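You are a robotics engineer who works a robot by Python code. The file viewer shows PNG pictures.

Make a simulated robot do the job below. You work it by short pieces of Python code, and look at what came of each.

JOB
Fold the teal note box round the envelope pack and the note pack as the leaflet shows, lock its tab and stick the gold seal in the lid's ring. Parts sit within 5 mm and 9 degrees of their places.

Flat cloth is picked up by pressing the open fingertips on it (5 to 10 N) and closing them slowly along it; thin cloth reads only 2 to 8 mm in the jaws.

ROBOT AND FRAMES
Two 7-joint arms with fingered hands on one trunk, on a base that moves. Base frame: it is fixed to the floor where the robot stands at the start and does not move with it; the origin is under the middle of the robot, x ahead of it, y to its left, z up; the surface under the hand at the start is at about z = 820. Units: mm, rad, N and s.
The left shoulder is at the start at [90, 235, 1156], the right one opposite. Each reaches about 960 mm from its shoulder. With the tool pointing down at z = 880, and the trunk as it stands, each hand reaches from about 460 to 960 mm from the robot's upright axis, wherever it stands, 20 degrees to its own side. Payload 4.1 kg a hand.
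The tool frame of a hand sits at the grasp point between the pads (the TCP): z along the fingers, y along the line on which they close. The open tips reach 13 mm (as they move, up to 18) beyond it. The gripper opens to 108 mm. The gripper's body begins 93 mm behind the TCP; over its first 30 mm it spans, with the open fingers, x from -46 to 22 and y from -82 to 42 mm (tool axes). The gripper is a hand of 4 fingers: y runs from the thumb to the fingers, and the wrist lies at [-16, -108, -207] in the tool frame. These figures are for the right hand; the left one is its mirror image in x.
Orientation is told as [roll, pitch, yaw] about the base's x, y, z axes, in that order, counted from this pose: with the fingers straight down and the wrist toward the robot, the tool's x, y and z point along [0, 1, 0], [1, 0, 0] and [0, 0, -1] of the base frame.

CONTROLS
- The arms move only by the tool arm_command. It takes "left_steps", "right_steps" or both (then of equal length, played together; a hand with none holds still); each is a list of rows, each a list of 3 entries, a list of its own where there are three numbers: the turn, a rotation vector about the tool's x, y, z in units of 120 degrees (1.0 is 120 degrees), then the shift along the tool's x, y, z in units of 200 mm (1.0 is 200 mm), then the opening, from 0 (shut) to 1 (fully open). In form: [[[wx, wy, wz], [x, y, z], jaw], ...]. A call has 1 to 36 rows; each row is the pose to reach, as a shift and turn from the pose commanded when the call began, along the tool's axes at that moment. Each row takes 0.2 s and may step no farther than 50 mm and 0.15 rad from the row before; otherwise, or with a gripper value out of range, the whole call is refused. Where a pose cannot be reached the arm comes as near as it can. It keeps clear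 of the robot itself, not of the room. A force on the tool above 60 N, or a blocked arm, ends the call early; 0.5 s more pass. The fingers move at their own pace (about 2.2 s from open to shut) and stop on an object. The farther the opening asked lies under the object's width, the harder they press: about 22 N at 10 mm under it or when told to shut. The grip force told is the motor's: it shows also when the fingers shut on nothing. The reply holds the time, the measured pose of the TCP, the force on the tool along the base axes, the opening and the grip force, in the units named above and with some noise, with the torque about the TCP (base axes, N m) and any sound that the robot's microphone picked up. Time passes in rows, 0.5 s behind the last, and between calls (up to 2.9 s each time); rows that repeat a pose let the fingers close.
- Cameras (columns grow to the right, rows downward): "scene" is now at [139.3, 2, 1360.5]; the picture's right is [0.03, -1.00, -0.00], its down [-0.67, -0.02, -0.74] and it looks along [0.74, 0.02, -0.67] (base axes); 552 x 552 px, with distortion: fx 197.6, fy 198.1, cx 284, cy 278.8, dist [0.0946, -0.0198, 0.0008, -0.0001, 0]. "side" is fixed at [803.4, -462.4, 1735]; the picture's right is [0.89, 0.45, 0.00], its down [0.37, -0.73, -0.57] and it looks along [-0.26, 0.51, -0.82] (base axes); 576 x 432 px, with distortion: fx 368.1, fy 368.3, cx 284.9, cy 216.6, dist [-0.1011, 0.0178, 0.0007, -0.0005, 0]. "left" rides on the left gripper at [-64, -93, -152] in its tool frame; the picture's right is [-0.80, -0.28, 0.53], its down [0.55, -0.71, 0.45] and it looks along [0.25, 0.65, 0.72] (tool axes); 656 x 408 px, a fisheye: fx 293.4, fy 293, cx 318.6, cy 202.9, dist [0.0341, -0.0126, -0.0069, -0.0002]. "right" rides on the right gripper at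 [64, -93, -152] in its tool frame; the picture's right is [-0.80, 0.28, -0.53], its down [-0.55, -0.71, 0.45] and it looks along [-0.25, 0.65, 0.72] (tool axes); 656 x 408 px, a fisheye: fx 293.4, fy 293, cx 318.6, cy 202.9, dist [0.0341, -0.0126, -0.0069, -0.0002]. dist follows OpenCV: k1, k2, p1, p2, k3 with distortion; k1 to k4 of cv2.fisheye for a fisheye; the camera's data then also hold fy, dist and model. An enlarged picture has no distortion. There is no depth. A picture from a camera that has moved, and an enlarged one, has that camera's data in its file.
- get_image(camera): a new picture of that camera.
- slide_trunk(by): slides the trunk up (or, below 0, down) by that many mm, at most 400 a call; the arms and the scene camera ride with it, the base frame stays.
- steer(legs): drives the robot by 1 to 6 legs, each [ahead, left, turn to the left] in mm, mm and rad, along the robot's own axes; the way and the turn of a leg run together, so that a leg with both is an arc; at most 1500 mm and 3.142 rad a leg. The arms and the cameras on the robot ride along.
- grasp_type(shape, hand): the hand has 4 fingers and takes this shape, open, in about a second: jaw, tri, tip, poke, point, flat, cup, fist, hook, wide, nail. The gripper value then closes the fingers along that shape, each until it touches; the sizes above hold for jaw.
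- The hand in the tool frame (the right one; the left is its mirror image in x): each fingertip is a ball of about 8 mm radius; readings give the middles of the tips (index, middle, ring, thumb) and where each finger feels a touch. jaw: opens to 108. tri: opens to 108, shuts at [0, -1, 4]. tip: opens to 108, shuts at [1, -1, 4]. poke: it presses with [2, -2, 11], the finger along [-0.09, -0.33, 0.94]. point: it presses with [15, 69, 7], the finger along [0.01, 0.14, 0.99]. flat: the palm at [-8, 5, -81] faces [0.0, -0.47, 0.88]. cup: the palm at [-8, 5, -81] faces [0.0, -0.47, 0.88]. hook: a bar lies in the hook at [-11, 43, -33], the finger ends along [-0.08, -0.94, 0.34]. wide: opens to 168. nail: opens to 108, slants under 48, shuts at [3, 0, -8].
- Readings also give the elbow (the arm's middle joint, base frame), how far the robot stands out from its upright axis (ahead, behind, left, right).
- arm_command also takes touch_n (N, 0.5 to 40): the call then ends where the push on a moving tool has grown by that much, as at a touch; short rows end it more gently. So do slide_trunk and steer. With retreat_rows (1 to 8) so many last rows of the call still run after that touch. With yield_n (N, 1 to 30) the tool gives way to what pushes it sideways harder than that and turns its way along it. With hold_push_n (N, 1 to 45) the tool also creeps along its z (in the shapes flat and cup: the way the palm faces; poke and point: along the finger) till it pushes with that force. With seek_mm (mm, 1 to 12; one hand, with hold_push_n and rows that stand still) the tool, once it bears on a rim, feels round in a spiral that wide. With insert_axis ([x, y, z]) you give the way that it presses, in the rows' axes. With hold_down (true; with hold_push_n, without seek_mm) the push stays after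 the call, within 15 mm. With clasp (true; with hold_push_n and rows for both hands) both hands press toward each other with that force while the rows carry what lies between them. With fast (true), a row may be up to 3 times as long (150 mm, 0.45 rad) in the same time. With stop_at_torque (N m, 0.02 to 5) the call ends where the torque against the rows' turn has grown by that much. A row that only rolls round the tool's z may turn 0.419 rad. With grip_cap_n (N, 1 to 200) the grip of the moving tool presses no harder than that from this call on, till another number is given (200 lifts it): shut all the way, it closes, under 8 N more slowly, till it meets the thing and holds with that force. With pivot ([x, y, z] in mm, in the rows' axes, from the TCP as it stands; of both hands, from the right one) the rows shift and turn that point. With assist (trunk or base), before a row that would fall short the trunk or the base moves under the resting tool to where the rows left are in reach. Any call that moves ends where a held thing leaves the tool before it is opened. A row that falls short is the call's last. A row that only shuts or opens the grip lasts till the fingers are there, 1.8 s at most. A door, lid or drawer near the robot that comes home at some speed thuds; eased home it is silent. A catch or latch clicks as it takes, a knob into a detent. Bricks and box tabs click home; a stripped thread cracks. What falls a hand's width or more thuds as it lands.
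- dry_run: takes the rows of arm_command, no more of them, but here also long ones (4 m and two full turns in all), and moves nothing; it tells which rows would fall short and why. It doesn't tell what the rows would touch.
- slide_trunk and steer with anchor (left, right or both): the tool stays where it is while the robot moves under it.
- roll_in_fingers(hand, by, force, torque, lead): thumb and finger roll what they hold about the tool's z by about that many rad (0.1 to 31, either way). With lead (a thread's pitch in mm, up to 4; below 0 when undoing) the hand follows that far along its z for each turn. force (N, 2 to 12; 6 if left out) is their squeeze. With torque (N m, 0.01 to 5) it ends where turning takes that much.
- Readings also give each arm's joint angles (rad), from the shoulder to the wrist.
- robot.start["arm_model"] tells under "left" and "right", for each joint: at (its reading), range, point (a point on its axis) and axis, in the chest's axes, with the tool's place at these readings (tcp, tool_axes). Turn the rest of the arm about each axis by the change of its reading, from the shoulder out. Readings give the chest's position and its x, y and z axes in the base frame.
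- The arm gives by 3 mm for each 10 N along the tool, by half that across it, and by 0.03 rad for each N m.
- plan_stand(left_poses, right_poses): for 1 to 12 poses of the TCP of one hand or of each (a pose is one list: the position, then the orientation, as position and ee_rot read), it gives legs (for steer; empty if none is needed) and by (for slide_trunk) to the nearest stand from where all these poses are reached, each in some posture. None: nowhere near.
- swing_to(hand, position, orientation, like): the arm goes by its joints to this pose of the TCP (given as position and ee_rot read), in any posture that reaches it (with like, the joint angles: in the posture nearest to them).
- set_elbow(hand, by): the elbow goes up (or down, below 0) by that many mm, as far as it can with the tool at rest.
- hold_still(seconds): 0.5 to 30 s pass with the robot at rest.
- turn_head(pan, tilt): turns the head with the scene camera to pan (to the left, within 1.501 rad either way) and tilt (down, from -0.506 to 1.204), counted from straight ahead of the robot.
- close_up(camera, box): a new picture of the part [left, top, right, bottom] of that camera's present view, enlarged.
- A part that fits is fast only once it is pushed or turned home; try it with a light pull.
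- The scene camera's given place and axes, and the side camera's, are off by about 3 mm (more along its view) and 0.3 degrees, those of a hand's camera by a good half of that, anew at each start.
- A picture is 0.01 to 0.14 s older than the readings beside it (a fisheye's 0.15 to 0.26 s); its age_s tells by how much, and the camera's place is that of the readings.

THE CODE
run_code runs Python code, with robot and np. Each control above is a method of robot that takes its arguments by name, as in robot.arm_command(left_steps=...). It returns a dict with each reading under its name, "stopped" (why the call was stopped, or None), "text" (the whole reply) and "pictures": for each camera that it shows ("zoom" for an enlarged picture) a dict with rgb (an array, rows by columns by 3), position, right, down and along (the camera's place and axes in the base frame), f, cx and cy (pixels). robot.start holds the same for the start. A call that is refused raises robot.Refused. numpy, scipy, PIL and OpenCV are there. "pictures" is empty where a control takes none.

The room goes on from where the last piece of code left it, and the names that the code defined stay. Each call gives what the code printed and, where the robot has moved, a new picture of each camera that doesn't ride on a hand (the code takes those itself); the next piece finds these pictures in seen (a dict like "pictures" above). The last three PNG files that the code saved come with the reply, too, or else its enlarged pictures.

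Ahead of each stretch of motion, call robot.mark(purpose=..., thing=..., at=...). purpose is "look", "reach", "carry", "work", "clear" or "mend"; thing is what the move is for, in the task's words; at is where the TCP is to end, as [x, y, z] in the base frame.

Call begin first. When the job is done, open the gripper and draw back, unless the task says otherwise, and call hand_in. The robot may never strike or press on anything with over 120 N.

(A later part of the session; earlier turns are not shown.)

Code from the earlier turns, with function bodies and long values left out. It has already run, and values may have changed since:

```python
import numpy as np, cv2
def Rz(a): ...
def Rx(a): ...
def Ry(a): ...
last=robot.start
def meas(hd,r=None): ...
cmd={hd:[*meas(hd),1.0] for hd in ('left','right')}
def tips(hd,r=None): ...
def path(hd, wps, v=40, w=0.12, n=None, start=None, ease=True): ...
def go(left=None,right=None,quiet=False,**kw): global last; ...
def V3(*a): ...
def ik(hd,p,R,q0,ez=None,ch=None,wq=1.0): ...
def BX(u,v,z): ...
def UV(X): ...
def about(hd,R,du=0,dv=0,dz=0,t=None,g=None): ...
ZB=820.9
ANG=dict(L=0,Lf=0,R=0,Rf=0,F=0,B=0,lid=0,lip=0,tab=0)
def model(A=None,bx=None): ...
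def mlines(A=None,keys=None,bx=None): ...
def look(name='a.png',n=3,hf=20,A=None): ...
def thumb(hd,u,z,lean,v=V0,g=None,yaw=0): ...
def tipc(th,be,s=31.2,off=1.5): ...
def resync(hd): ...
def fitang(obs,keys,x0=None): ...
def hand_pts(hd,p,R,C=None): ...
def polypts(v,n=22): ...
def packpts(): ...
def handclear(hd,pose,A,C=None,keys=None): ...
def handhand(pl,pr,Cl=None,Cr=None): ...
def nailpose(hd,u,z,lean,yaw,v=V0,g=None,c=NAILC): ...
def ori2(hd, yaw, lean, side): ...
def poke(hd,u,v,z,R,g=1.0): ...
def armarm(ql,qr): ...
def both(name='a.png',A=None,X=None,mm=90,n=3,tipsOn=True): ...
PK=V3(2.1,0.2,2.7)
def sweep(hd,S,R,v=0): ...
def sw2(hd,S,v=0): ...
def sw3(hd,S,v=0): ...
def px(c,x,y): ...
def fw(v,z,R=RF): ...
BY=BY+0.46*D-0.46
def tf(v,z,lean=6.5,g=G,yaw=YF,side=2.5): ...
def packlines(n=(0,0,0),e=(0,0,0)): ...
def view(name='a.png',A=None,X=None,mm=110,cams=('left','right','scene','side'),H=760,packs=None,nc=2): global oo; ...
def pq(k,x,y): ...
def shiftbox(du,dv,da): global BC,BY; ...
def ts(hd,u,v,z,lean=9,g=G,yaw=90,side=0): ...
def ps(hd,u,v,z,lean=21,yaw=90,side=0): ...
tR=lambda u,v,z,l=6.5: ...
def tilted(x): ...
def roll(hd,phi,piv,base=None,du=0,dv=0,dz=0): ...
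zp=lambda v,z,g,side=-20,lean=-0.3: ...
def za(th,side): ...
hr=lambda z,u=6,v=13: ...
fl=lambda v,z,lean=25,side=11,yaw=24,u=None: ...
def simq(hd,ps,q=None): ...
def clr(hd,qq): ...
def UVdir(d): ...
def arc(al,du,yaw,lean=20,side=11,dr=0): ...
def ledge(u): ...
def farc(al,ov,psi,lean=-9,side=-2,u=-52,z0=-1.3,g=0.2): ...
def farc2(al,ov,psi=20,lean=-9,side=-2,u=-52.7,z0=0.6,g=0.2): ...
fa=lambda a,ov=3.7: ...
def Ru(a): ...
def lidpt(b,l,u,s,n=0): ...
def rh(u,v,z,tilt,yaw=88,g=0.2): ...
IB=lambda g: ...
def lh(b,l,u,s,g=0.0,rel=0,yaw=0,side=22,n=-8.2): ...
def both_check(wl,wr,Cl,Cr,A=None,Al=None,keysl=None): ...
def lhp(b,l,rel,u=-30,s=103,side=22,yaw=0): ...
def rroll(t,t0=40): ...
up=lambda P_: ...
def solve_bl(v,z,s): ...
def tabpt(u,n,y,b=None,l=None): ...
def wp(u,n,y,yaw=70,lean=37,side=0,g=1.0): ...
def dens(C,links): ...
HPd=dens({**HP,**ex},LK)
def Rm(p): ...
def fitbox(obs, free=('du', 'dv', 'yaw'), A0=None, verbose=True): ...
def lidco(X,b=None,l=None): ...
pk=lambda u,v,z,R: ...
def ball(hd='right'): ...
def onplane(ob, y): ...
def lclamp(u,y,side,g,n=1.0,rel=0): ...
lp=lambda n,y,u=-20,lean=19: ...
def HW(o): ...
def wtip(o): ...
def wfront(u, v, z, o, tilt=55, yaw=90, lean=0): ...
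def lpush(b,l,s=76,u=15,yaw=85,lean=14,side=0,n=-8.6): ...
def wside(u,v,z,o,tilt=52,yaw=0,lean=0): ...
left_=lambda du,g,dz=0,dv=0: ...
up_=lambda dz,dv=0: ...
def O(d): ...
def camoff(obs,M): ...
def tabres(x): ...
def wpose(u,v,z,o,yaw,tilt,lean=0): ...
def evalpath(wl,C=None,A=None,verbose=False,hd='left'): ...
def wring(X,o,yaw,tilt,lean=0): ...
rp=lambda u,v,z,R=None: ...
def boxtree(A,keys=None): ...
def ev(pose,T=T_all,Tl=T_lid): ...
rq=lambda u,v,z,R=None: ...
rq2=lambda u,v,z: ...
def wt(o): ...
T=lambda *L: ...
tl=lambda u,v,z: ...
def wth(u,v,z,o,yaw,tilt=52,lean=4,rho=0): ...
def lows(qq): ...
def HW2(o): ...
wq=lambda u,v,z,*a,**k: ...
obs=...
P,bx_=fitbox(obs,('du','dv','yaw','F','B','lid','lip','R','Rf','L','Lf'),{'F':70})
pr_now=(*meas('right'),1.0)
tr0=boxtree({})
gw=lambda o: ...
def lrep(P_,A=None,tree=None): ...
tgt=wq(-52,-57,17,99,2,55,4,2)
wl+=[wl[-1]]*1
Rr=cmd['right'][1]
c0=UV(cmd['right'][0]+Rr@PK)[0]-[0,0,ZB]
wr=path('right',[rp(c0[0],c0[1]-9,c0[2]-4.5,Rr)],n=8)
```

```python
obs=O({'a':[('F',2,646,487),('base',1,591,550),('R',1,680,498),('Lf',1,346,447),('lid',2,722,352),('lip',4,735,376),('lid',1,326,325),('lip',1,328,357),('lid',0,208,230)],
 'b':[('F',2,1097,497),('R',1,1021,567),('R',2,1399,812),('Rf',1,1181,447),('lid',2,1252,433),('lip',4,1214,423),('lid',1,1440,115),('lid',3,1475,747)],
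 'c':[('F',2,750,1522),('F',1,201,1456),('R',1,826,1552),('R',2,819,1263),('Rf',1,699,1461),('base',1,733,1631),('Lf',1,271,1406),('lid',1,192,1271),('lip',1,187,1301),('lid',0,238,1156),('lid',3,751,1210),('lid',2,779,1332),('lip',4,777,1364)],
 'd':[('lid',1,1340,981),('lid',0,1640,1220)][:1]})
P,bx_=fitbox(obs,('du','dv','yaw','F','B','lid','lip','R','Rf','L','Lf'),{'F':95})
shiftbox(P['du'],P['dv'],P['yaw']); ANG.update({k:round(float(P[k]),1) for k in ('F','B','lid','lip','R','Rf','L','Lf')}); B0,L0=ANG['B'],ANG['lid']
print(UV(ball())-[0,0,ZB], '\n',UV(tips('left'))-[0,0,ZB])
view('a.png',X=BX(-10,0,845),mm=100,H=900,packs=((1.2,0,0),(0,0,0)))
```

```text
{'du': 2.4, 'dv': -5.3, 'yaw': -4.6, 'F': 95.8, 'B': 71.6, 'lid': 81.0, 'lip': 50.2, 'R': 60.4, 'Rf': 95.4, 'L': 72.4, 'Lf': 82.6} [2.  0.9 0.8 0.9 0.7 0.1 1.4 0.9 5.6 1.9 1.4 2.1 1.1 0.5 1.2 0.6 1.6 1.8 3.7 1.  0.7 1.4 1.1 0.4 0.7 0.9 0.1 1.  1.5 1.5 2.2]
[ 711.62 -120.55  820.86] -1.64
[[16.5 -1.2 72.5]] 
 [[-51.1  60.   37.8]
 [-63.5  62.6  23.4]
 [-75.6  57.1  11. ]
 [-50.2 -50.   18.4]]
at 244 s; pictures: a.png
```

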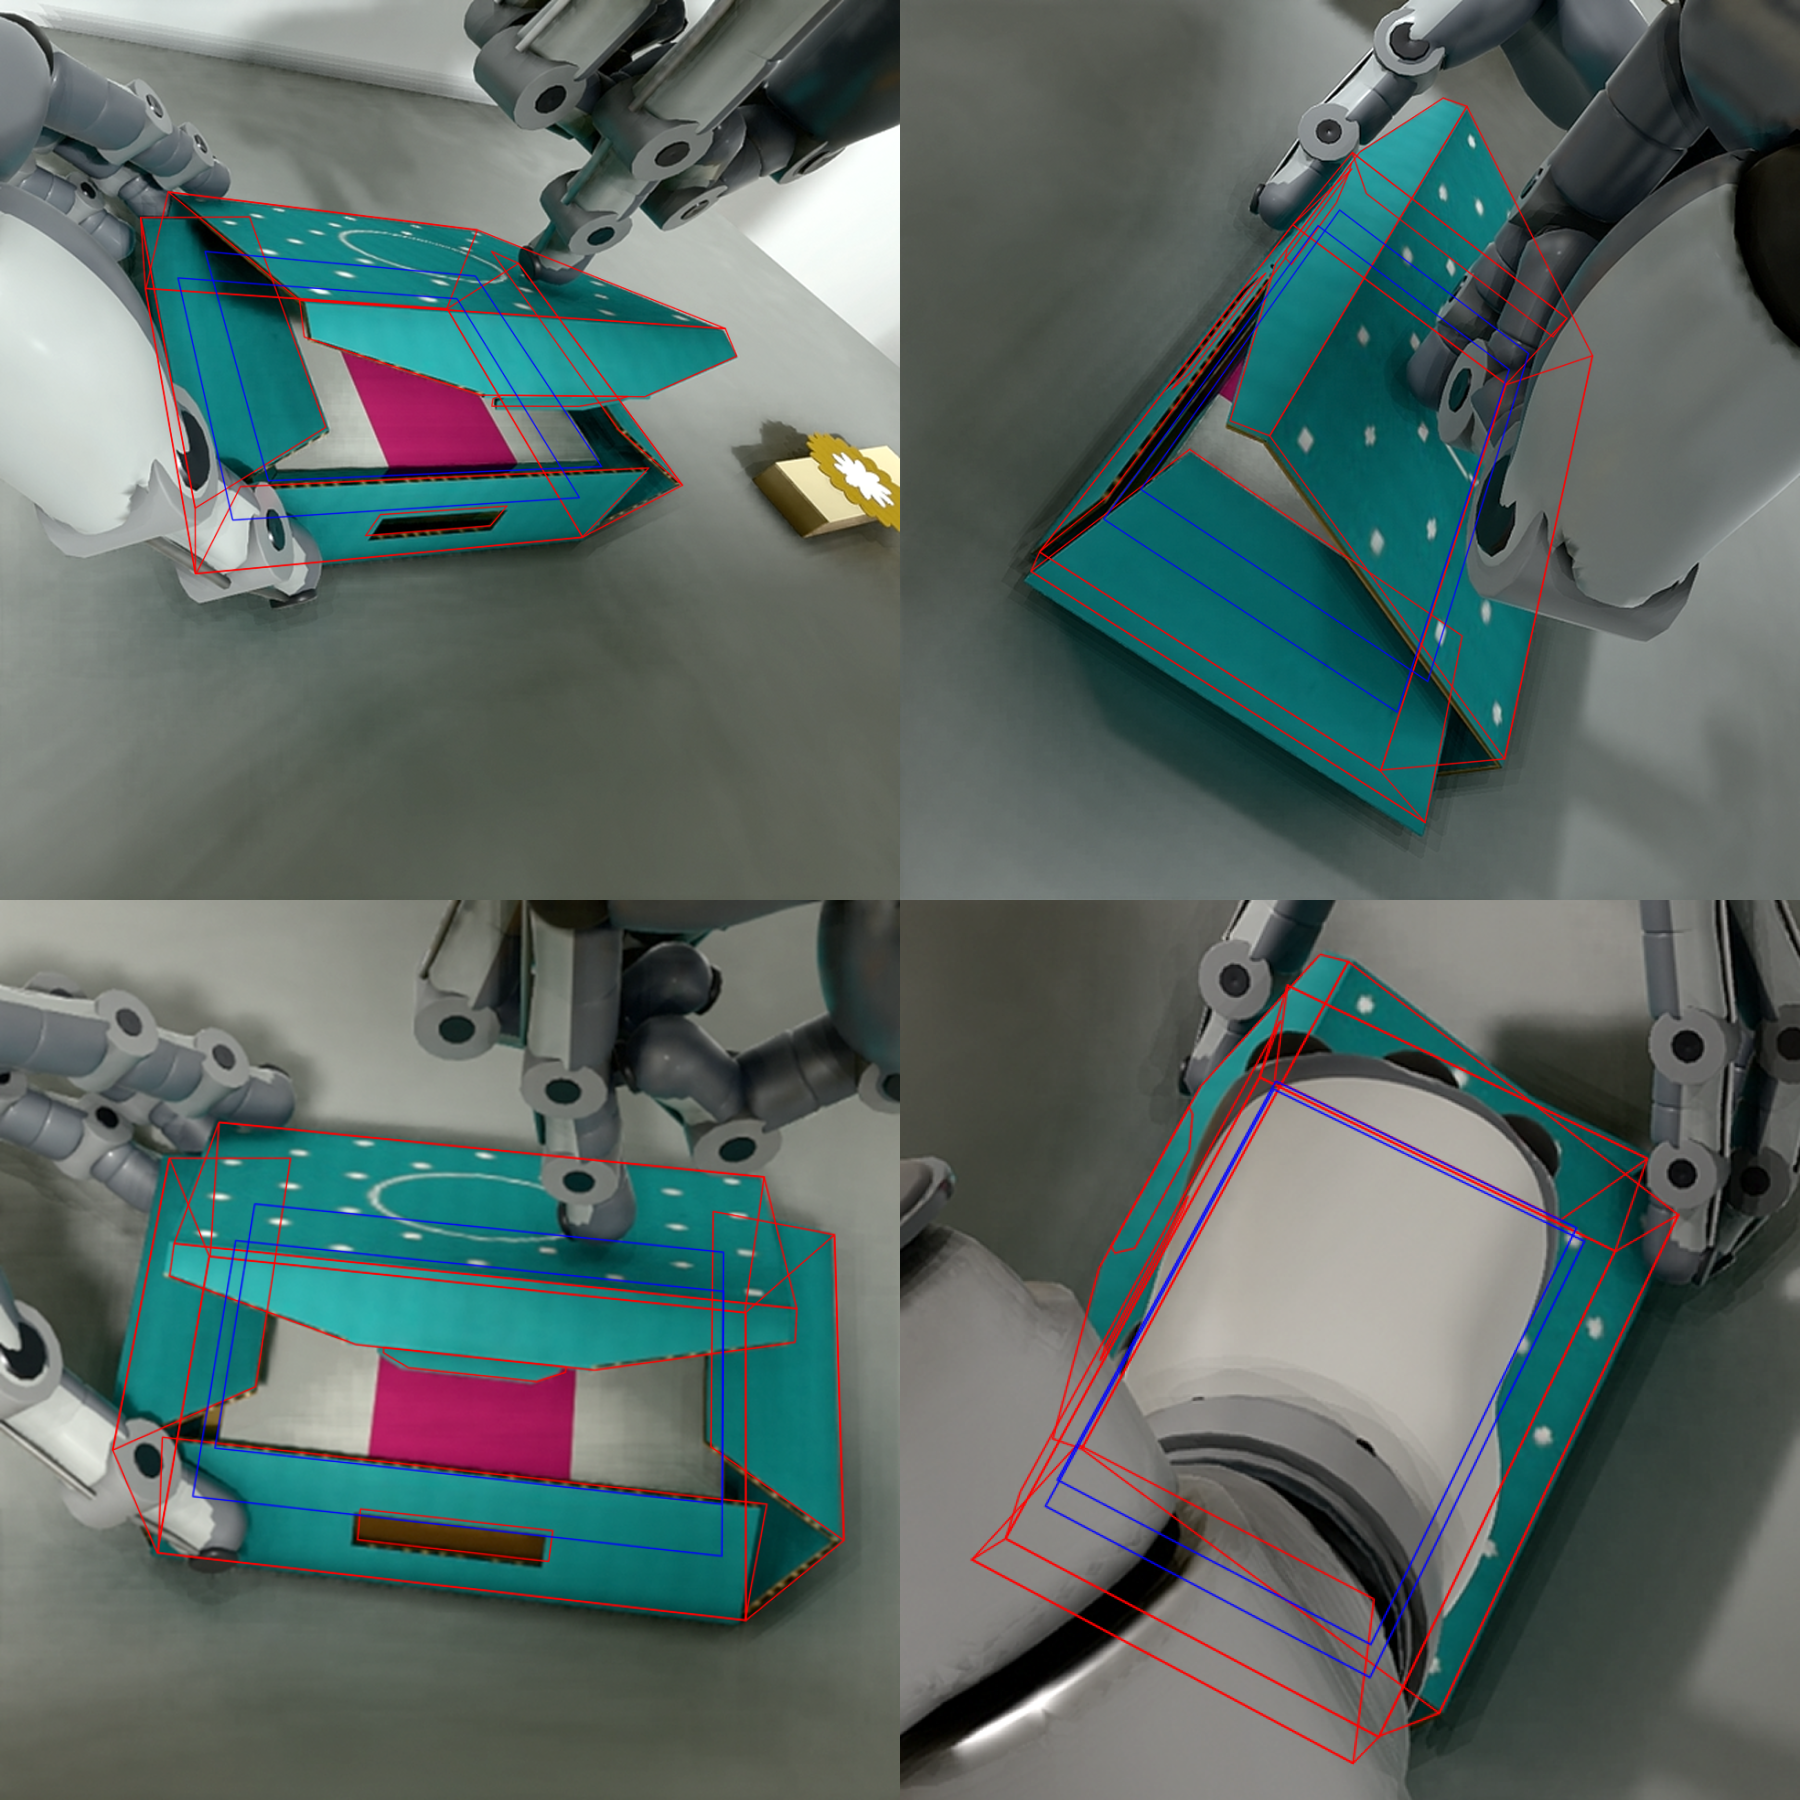

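```python
def mv(P_,du=0,dv=0,dz=0,g=None): return (P_[0]+Rz(BY)@V3(dv,-du,dz),P_[1],P_[2] if g is None else g)
tgt=mv(cmd['left'],3.5,-0.5,-3.5)
wl=path('left',[tgt],n=4,ease=False)
wr=path('right',[mv(cmd['right'],-3,-10,-9.5)],n=7)
robot.mark(purpose='work',thing='back wall and lid of the note box',at=wr[-1][0].round().tolist())
r=go(left=wl,right=wr,grip_cap_n=5); print(UV(tips('left'))-[0,0,ZB],UV(ball())-[0,0,ZB])
view('a.png',A={'F':90,'B':82,'lid':80},X=BX(-10,0,845),mm=100,H=900)
```

```text
t 245.7 stopped: None
left p [715.2, -68.1, 847.0] rpy [-54.9  -4.1   4. ] F [-0.4, 1.8, 1.2] open 100.0 grip 3.2 elb [394.8, 382.3, 971.9]
   tips [[-9.0, 56.4, 5.5], [9.9, 59.3, 4.3], [27.5, 52.8, -0.1], [5.4, -53.3, 3.2]] err [1.9 0.2 0.5] 0.31 q [0.819, 0.829, -1.276, 1.916, 0.012, -0.475, 2.257]
right p [701.0, -134.9, 887.2] rpy [ -0.2 -14.2  95.1] F [-0.6, 0.4, -0.4] open 0.1 grip 0.0 elb [519.5, -553.9, 1130.5]
   tips [[3.2, -4.8, 1.9], [-9.7, -4.5, -51.5], [-26.9, -8.2, -60.0], [5.8, -3.7, -44.4]] err [-3.   0.7  0.9] 0.36 q [1.239, 1.011, -1.23, 1.847, 2.068, -0.74, -0.768]
  > left_touch: [[-7.4, 50.1, 4.8], -, -, [6.7, -46.8, 3.3]]
  > right_touch: [[6.5, 0.2, 9.6], -, -, -]
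  > left joints allow a turn about the tool's z of: [6.283, -2.793]
  > right joints allow a turn about the tool's z of: [0.349, -2.793]
[[-48.4  58.7  34.4]
 [-60.6  61.5  19.8]
 [-73.7  54.5   7.5]
 [-47.8 -50.4  16. ]] [[ 14.  -12.4  63.7]]
at 246 s; pictures: scene, side, a.png
```

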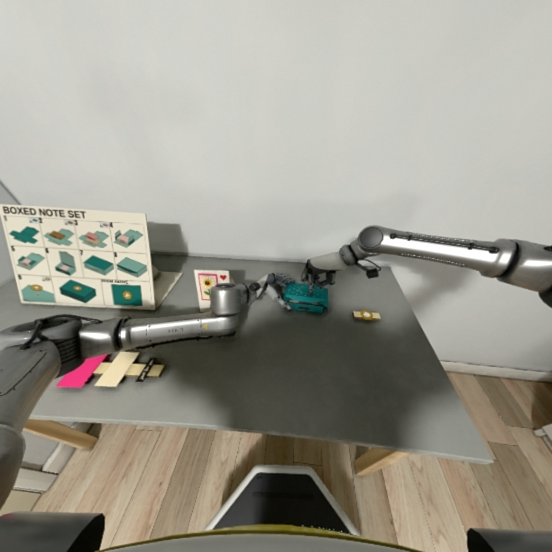

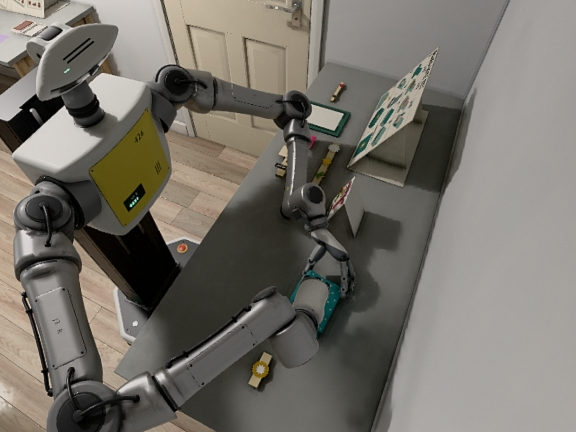

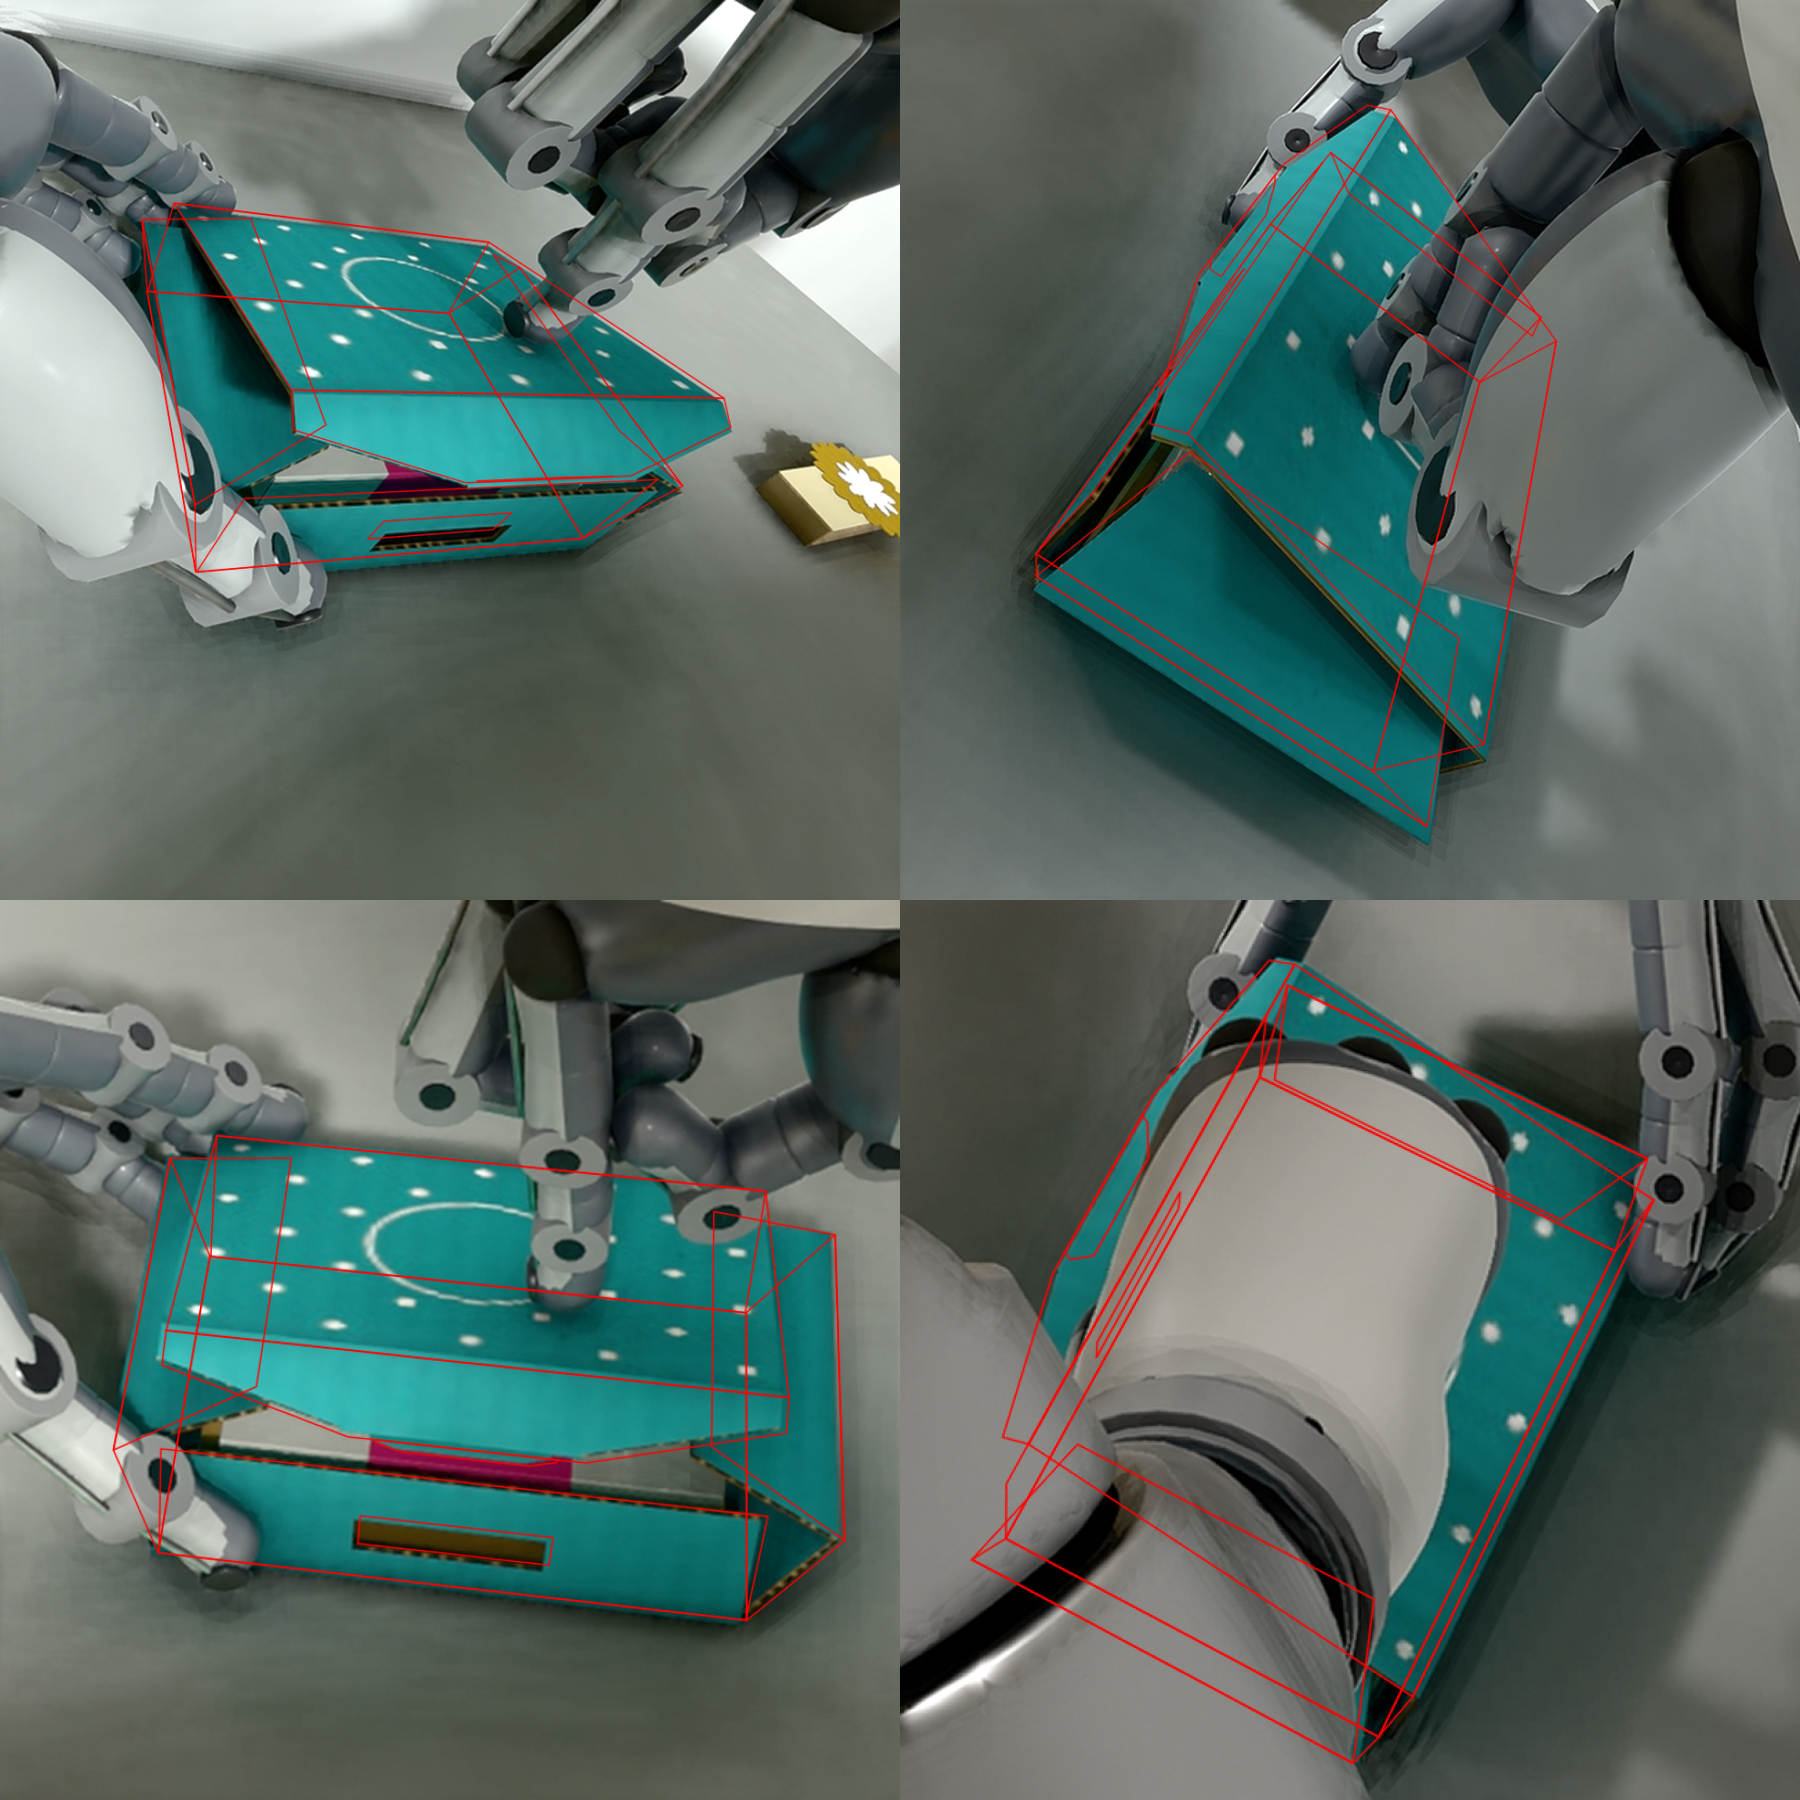

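```python
obs=O({'a':[('F',2,654,489),('base',1,581,549),('R',1,683,490),('lid',2,722,398),('lip',4,731,431),('lid',1,291,393),('lip',1,293,433),('lid',0,178,209),('lip',2,467,486),('slot',1,499,538),('slot',0,371,551)],
 'b':[('R',1,1035,592),('R',2,1430,844),('lid',2,1189,446),('lip',4,1151,438),('lid',1,1386,110),('lid',3,1485,761)],
 'c':[('F',2,762,1521),('R',1,839,1542),('R',2,834,1237),('Rf',1,692,1452),('base',1,746,1622),('lid',1,164,1325),('lip',1,158,1359),('lid',0,215,1137),('lid',3,764,1190),('lid',2,786,1393),('lip',4,783,1429),('slot',0,353,1548),('slot',1,545,1570)],
 'd':[('lid',1,1293,963)]})
P,bx_=fitbox(obs,('du','dv','yaw','F','B','lid','lip','R','Rf'),{'F':90,'B':82,'lid':80})
shiftbox(P['du'],P['dv'],P['yaw']); ANG.update({k:round(float(P[k]),1) for k in ('F','B','lid','lip','R','Rf')}); B0,L0=ANG['B'],ANG['lid']; ANG['Lf']=90
print(UV(ball())-[0,0,ZB], '\n',UV(tips('left'))-[0,0,ZB])
print('IP cap',T(('a',282,553),('b',1297,141),('c',161,1474),('d',1223,993)),'tip',T(('a',296,585),('c',226,1545),('b',1247,205)))
def rot(P_,X,yaw=0,rho=0,tilt=0):
    Q=Rz(BY)@Rz(-yaw)@Ry(-rho)@Rx(-tilt)@Rz(-BY); return (X+Q@(P_[0]-X),Q@P_[1],P_[2])
pr_now=(*meas('right'),1.0); Pm=(*meas('left'),gw(96)); th=tips('left')[3]
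print(lrep(Pm))
for du,dv,yaw,tilt in ((-7,-2,2,0),(-7,-2,3,0),(-8,-3,3,0),(-6,-2,2,4)):
    Q=mv(rot(Pm,th,yaw,0,tilt),du,dv,0)
    print(du,dv,yaw,tilt,lrep(Q,{'B':85,'lid':89.5,'F':86},tree=boxtree({'B':85,'lid':89.5},('lid','lip'))),clr('left',ik('left',Q[0],Q[1],np.array(last['left_joint angles']))[0]))
print(clr('left',np.array(last['left_joint angles'])))
```

```text
{'du': -0.1, 'dv': -1.2, 'yaw': 0.5, 'F': 86.6, 'B': 79.4, 'lid': 82.7, 'lip': 50.1, 'R': 59.8, 'Rf': 100.7} [ 2.5  2.8  0.8  0.6  1.5  0.3  0.3  2.5  0.6 24.7  1.   2.6  3.3  1.3  1.6  0.8  3.   1.7  1.5  0.1  3.2  0.3  1.6  1.9  0.3  0.4  0.8  0.9  1.1 39.   0.4]
[ 710.45 -120.42  820.86] -1.16
[[ 14.  -11.3  63.7]] 
 [[-47.8  60.3  34.4]
 [-60.   63.2  19.8]
 [-73.1  56.3   7.5]
 [-48.1 -48.9  16. ]]
IP cap [-59.9 -54.2  36.6] tip [-46.5 -53.5  15.8]
o 96 th[-48 -52  15] ip[-64 -57  32] idx[-48  60  34] mid[-59  60  19] ring[-71  60   6] | tD1.00 -2.6 iD1.00 0.1 hh 73
-7 -2 2 0 o 96 th[-55 -54  15] ip[-71 -58  32] idx[-51  58  34] mid[-62  58  19] ring[-74  58   6] | tP1.00 2.8 iD1.00 1.2 hh 79 (21, 21, 205)
-7 -2 3 0 o 96 th[-55 -54  15] ip[-71 -58  32] idx[-49  58  34] mid[-60  58  19] ring[-72  59   6] | tP1.00 2.7 iD1.00 1.1 hh 79 (19, 21, 203)
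-8 -3 3 0 o 96 th[-56 -54  15] ip[-72 -59  32] idx[-50  57  34] mid[-61  57  19] ring[-73  58   6] | tP1.00 4.0 iD1.00 0.0 hh 80 (19, 21, 204)
-6 -2 2 4 o 96 th[-54 -54  15] ip[-71 -58  31] idx[-51  58  34] mid[-61  58  18] ring[-73  58   5] | tP1.00 3.4 iD1.00 1.2 hh 78 (15, 9, 205)
(32, 22, 210)
at 246 s; pictures: none, as the robot has not moved
```

```python
obs=[((k,3) if (k,i)==('slot',1) else (k,i),o_) for (k,i),o_ in obs]
P,bx_=fitbox(obs,('du','dv','yaw','F','B','lid','lip','R','Rf'))
shiftbox(P['du'],P['dv'],P['yaw']); ANG.update({k:round(float(P[k]),1) for k in ('F','B','lid','lip','R','Rf')}); B0,L0=ANG['B'],ANG['lid']
tgt=mv(rot(cmd['left'],th,1.5),-7,-2,0)
wl=path('left',[tgt],n=5)
wr=path('right',[mv(cmd['right'],0,-5,-6),mv(cmd['right'],0,-8,-13.5)],n=8)
robot.mark(purpose='work',thing='lid of the note box',at=wr[-1][0].round().tolist())
r=go(left=wl,right=wr,grip_cap_n=5); print(UV(tips('left'))-[0,0,ZB],UV(ball())-[0,0,ZB])
view('a.png',A={'F':87,'B':84,'lid':90.5},X=BX(-10,-10,845),mm=95,H=900)
```

```text
{'du': -0.1, 'dv': 0.2, 'yaw': -0.2, 'F': 87.7, 'B': 79.8, 'lid': 82.3, 'lip': 48.9, 'R': 59.7, 'Rf': 100.8} [2.2 2.7 0.7 0.4 1.3 0.4 0.4 2.6 0.6 1.3 1.4 2.7 3.3 1.6 2.1 1.  3.  1.2 1.3 0.1 3.  0.1 1.4 1.6 0.4 0.3 0.7 0.7 0.8 0.7 0.3]
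[ 710.64 -120.28  820.86] -1.34
t 247.8 stopped: None
left p [713.0, -65.1, 846.4] rpy [-55.   -4.    2.6] F [-0.3, -0.1, 0.5] open 98.0 grip 0.8 elb [393.6, 387.0, 977.9]
   tips [[-8.9, 56.2, 4.6], [10.1, 59.9, 3.6], [27.5, 52.8, -0.1], [6.9, -55.3, 3.2]] err [ 1.5 -2.6 -0.1] 0.36 q [0.824, 0.848, -1.283, 1.916, 0.028, -0.44, 2.246]
right p [693.1, -133.6, 874.6] rpy [ -0.2 -14.2  95.1] F [0.3, -0.4, 0.0] open 0.1 grip 0.0 elb [518.2, -555.3, 1124.7]
   tips [[2.4, 2.1, 4.0], [-9.7, -4.5, -51.5], [-26.9, -8.2, -60.0], [5.8, -3.7, -44.4]] err [-2.9  1.8  1.8] 0.36 q [1.22, 1.011, -1.246, 1.874, 2.039, -0.71, -0.756]
  > left_touch: [[-8.0, 50.3, 4.5], -, -, [5.0, -47.2, -7.0]]
  > right_touch: [[4.8, 5.9, 12.9], -, -, -]
  > left joints allow a turn about the tool's z of: [6.283, -2.793]
  > right joints allow a turn about the tool's z of: [0.175, -2.793]
[[-50.2  57.3  34. ]
 [-62.2  61.2  19.3]
 [-74.8  54.1   6.7]
 [-52.8 -53.5  14.2]] [[ 13.1 -19.4  51.1]]
at 248 s; pictures: scene, side, a.png
```

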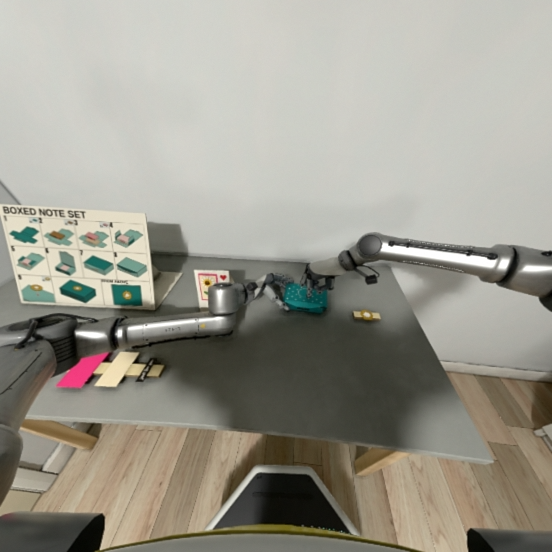

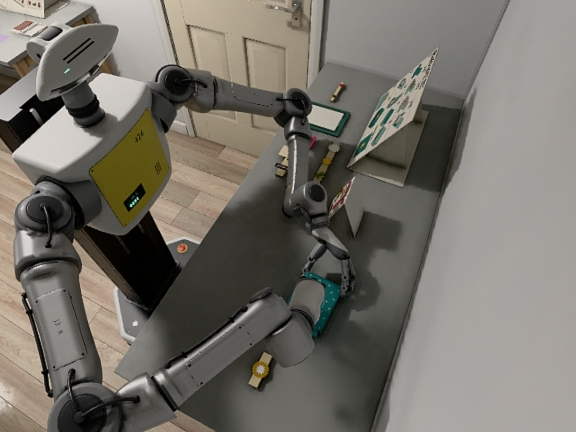

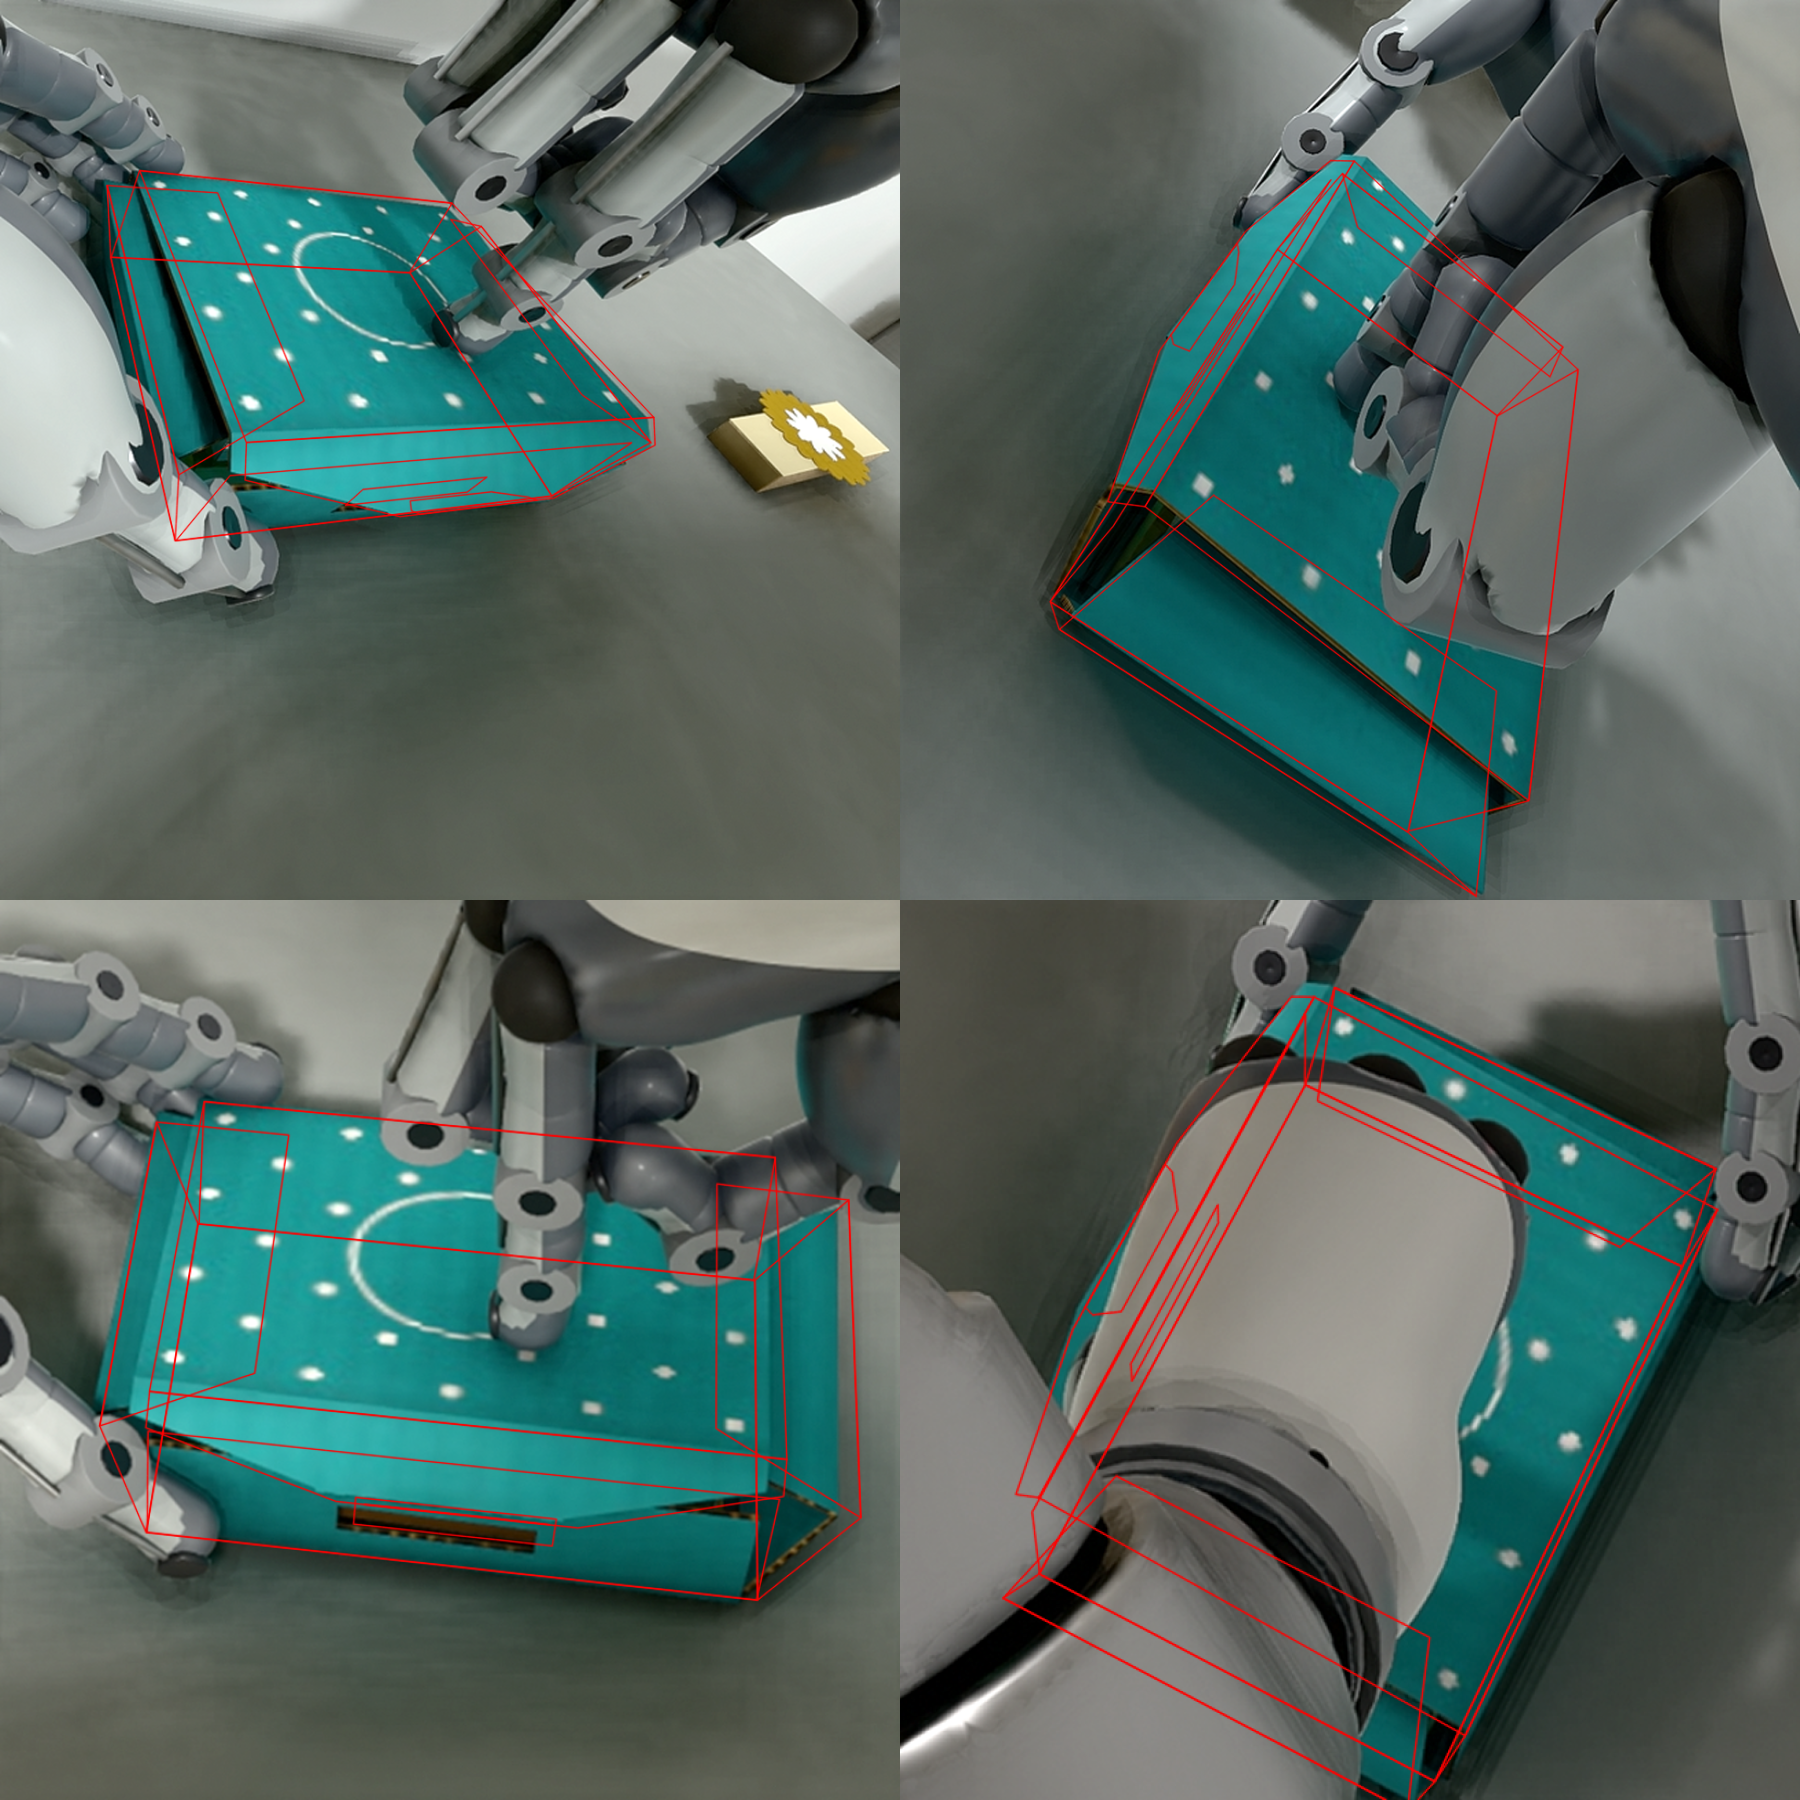

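```python
obs=O({'a':[('lid',2,648,419),('lid',1,231,434),('lip',1,229,474),('lid',0,133,172)],
 'b':[('R',1,1072,613),('R',2,1479,888),('lid',2,1158,493),('lip',4,1113,485),('lid',1,1367,156),('lid',3,1527,801),('F',2,1098,504),('base',1,1052,596)],
 'c':[('F',2,756,1512),('R',1,837,1514),('R',2,837,1200),('base',1,740,1597),('lid',1,136,1378),('lip',1,130,1411),('lid',0,196,1100),('lid',2,770,1447),('lip',4,766,1484),('slot',0,337,1528),('slot',3,533,1551),('slot',1,336,1508),('slot',2,536,1530)],
 'd':[('lid',1,1329,988),('lip',1,1304,983)]})
P,bx_=fitbox(obs,('du','dv','yaw','F','B','lid','lip','R'),{'F':82,'B':84,'lid':89})
shiftbox(P['du'],P['dv'],P['yaw']); ANG.update({k:round(float(P[k]),1) for k in ('F','B','lid','lip','R')}); B0,L0=ANG['B'],ANG['lid']
M=model(); print({k:(UV(M[k])-[0,0,ZB]).round(1).tolist() for k in ('F','lip','tab')})
print(UV(ball())-[0,0,ZB], '\n',UV(tips('left'))-[0,0,ZB])
view('a.png',X=[BX(-20,-52,ZB+25),BX(30,-50,ZB+25),BX(0,-50,ZB+25),BX(0,0,ZB+25)],mm=[50,50,70,100],H=800)
```

```text
{'du': -2.6, 'dv': 0.7, 'yaw': -0.7, 'F': 79.0, 'B': 83.6, 'lid': 90.1, 'lip': 45.2, 'R': 60.1} [1.3 0.5 0.9 1.8 0.7 1.1 0.5 1.2 0.9 2.  1.  1.8 1.6 1.2 0.3 0.4 0.3 0.8 1.  1.  1.  0.7 0.8 1.1 1.  0.6 0.2]
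[ 711.39 -117.73  820.86] -1.99
{'F': [[-62.0, -45.0, 0.0], [-62.0, -51.4, 32.8], [62.0, -51.4, 32.8], [62.0, -45.0, 0.0]], 'lip': [[-62.0, -44.9, 44.7], [-62.0, -50.4, 40.3], [-23.5, -58.4, 33.8], [23.5, -58.4, 33.8], [62.0, -50.4, 40.3], [62.0, -44.9, 44.7]], 'tab': [[-18.0, -58.4, 33.8], [-18.0, -56.8, 31.7], [-12.8, -53.1, 26.6], [12.8, -53.1, 26.6], [18.0, -56.8, 31.7], [18.0, -58.4, 33.8]]}
[[ 15.9 -19.9  51.1]] 
 [[-48.3  56.1  34. ]
 [-60.4  59.8  19.3]
 [-72.8  52.5   6.7]
 [-49.6 -54.8  14.2]]
at 248 s; pictures: a.png
```

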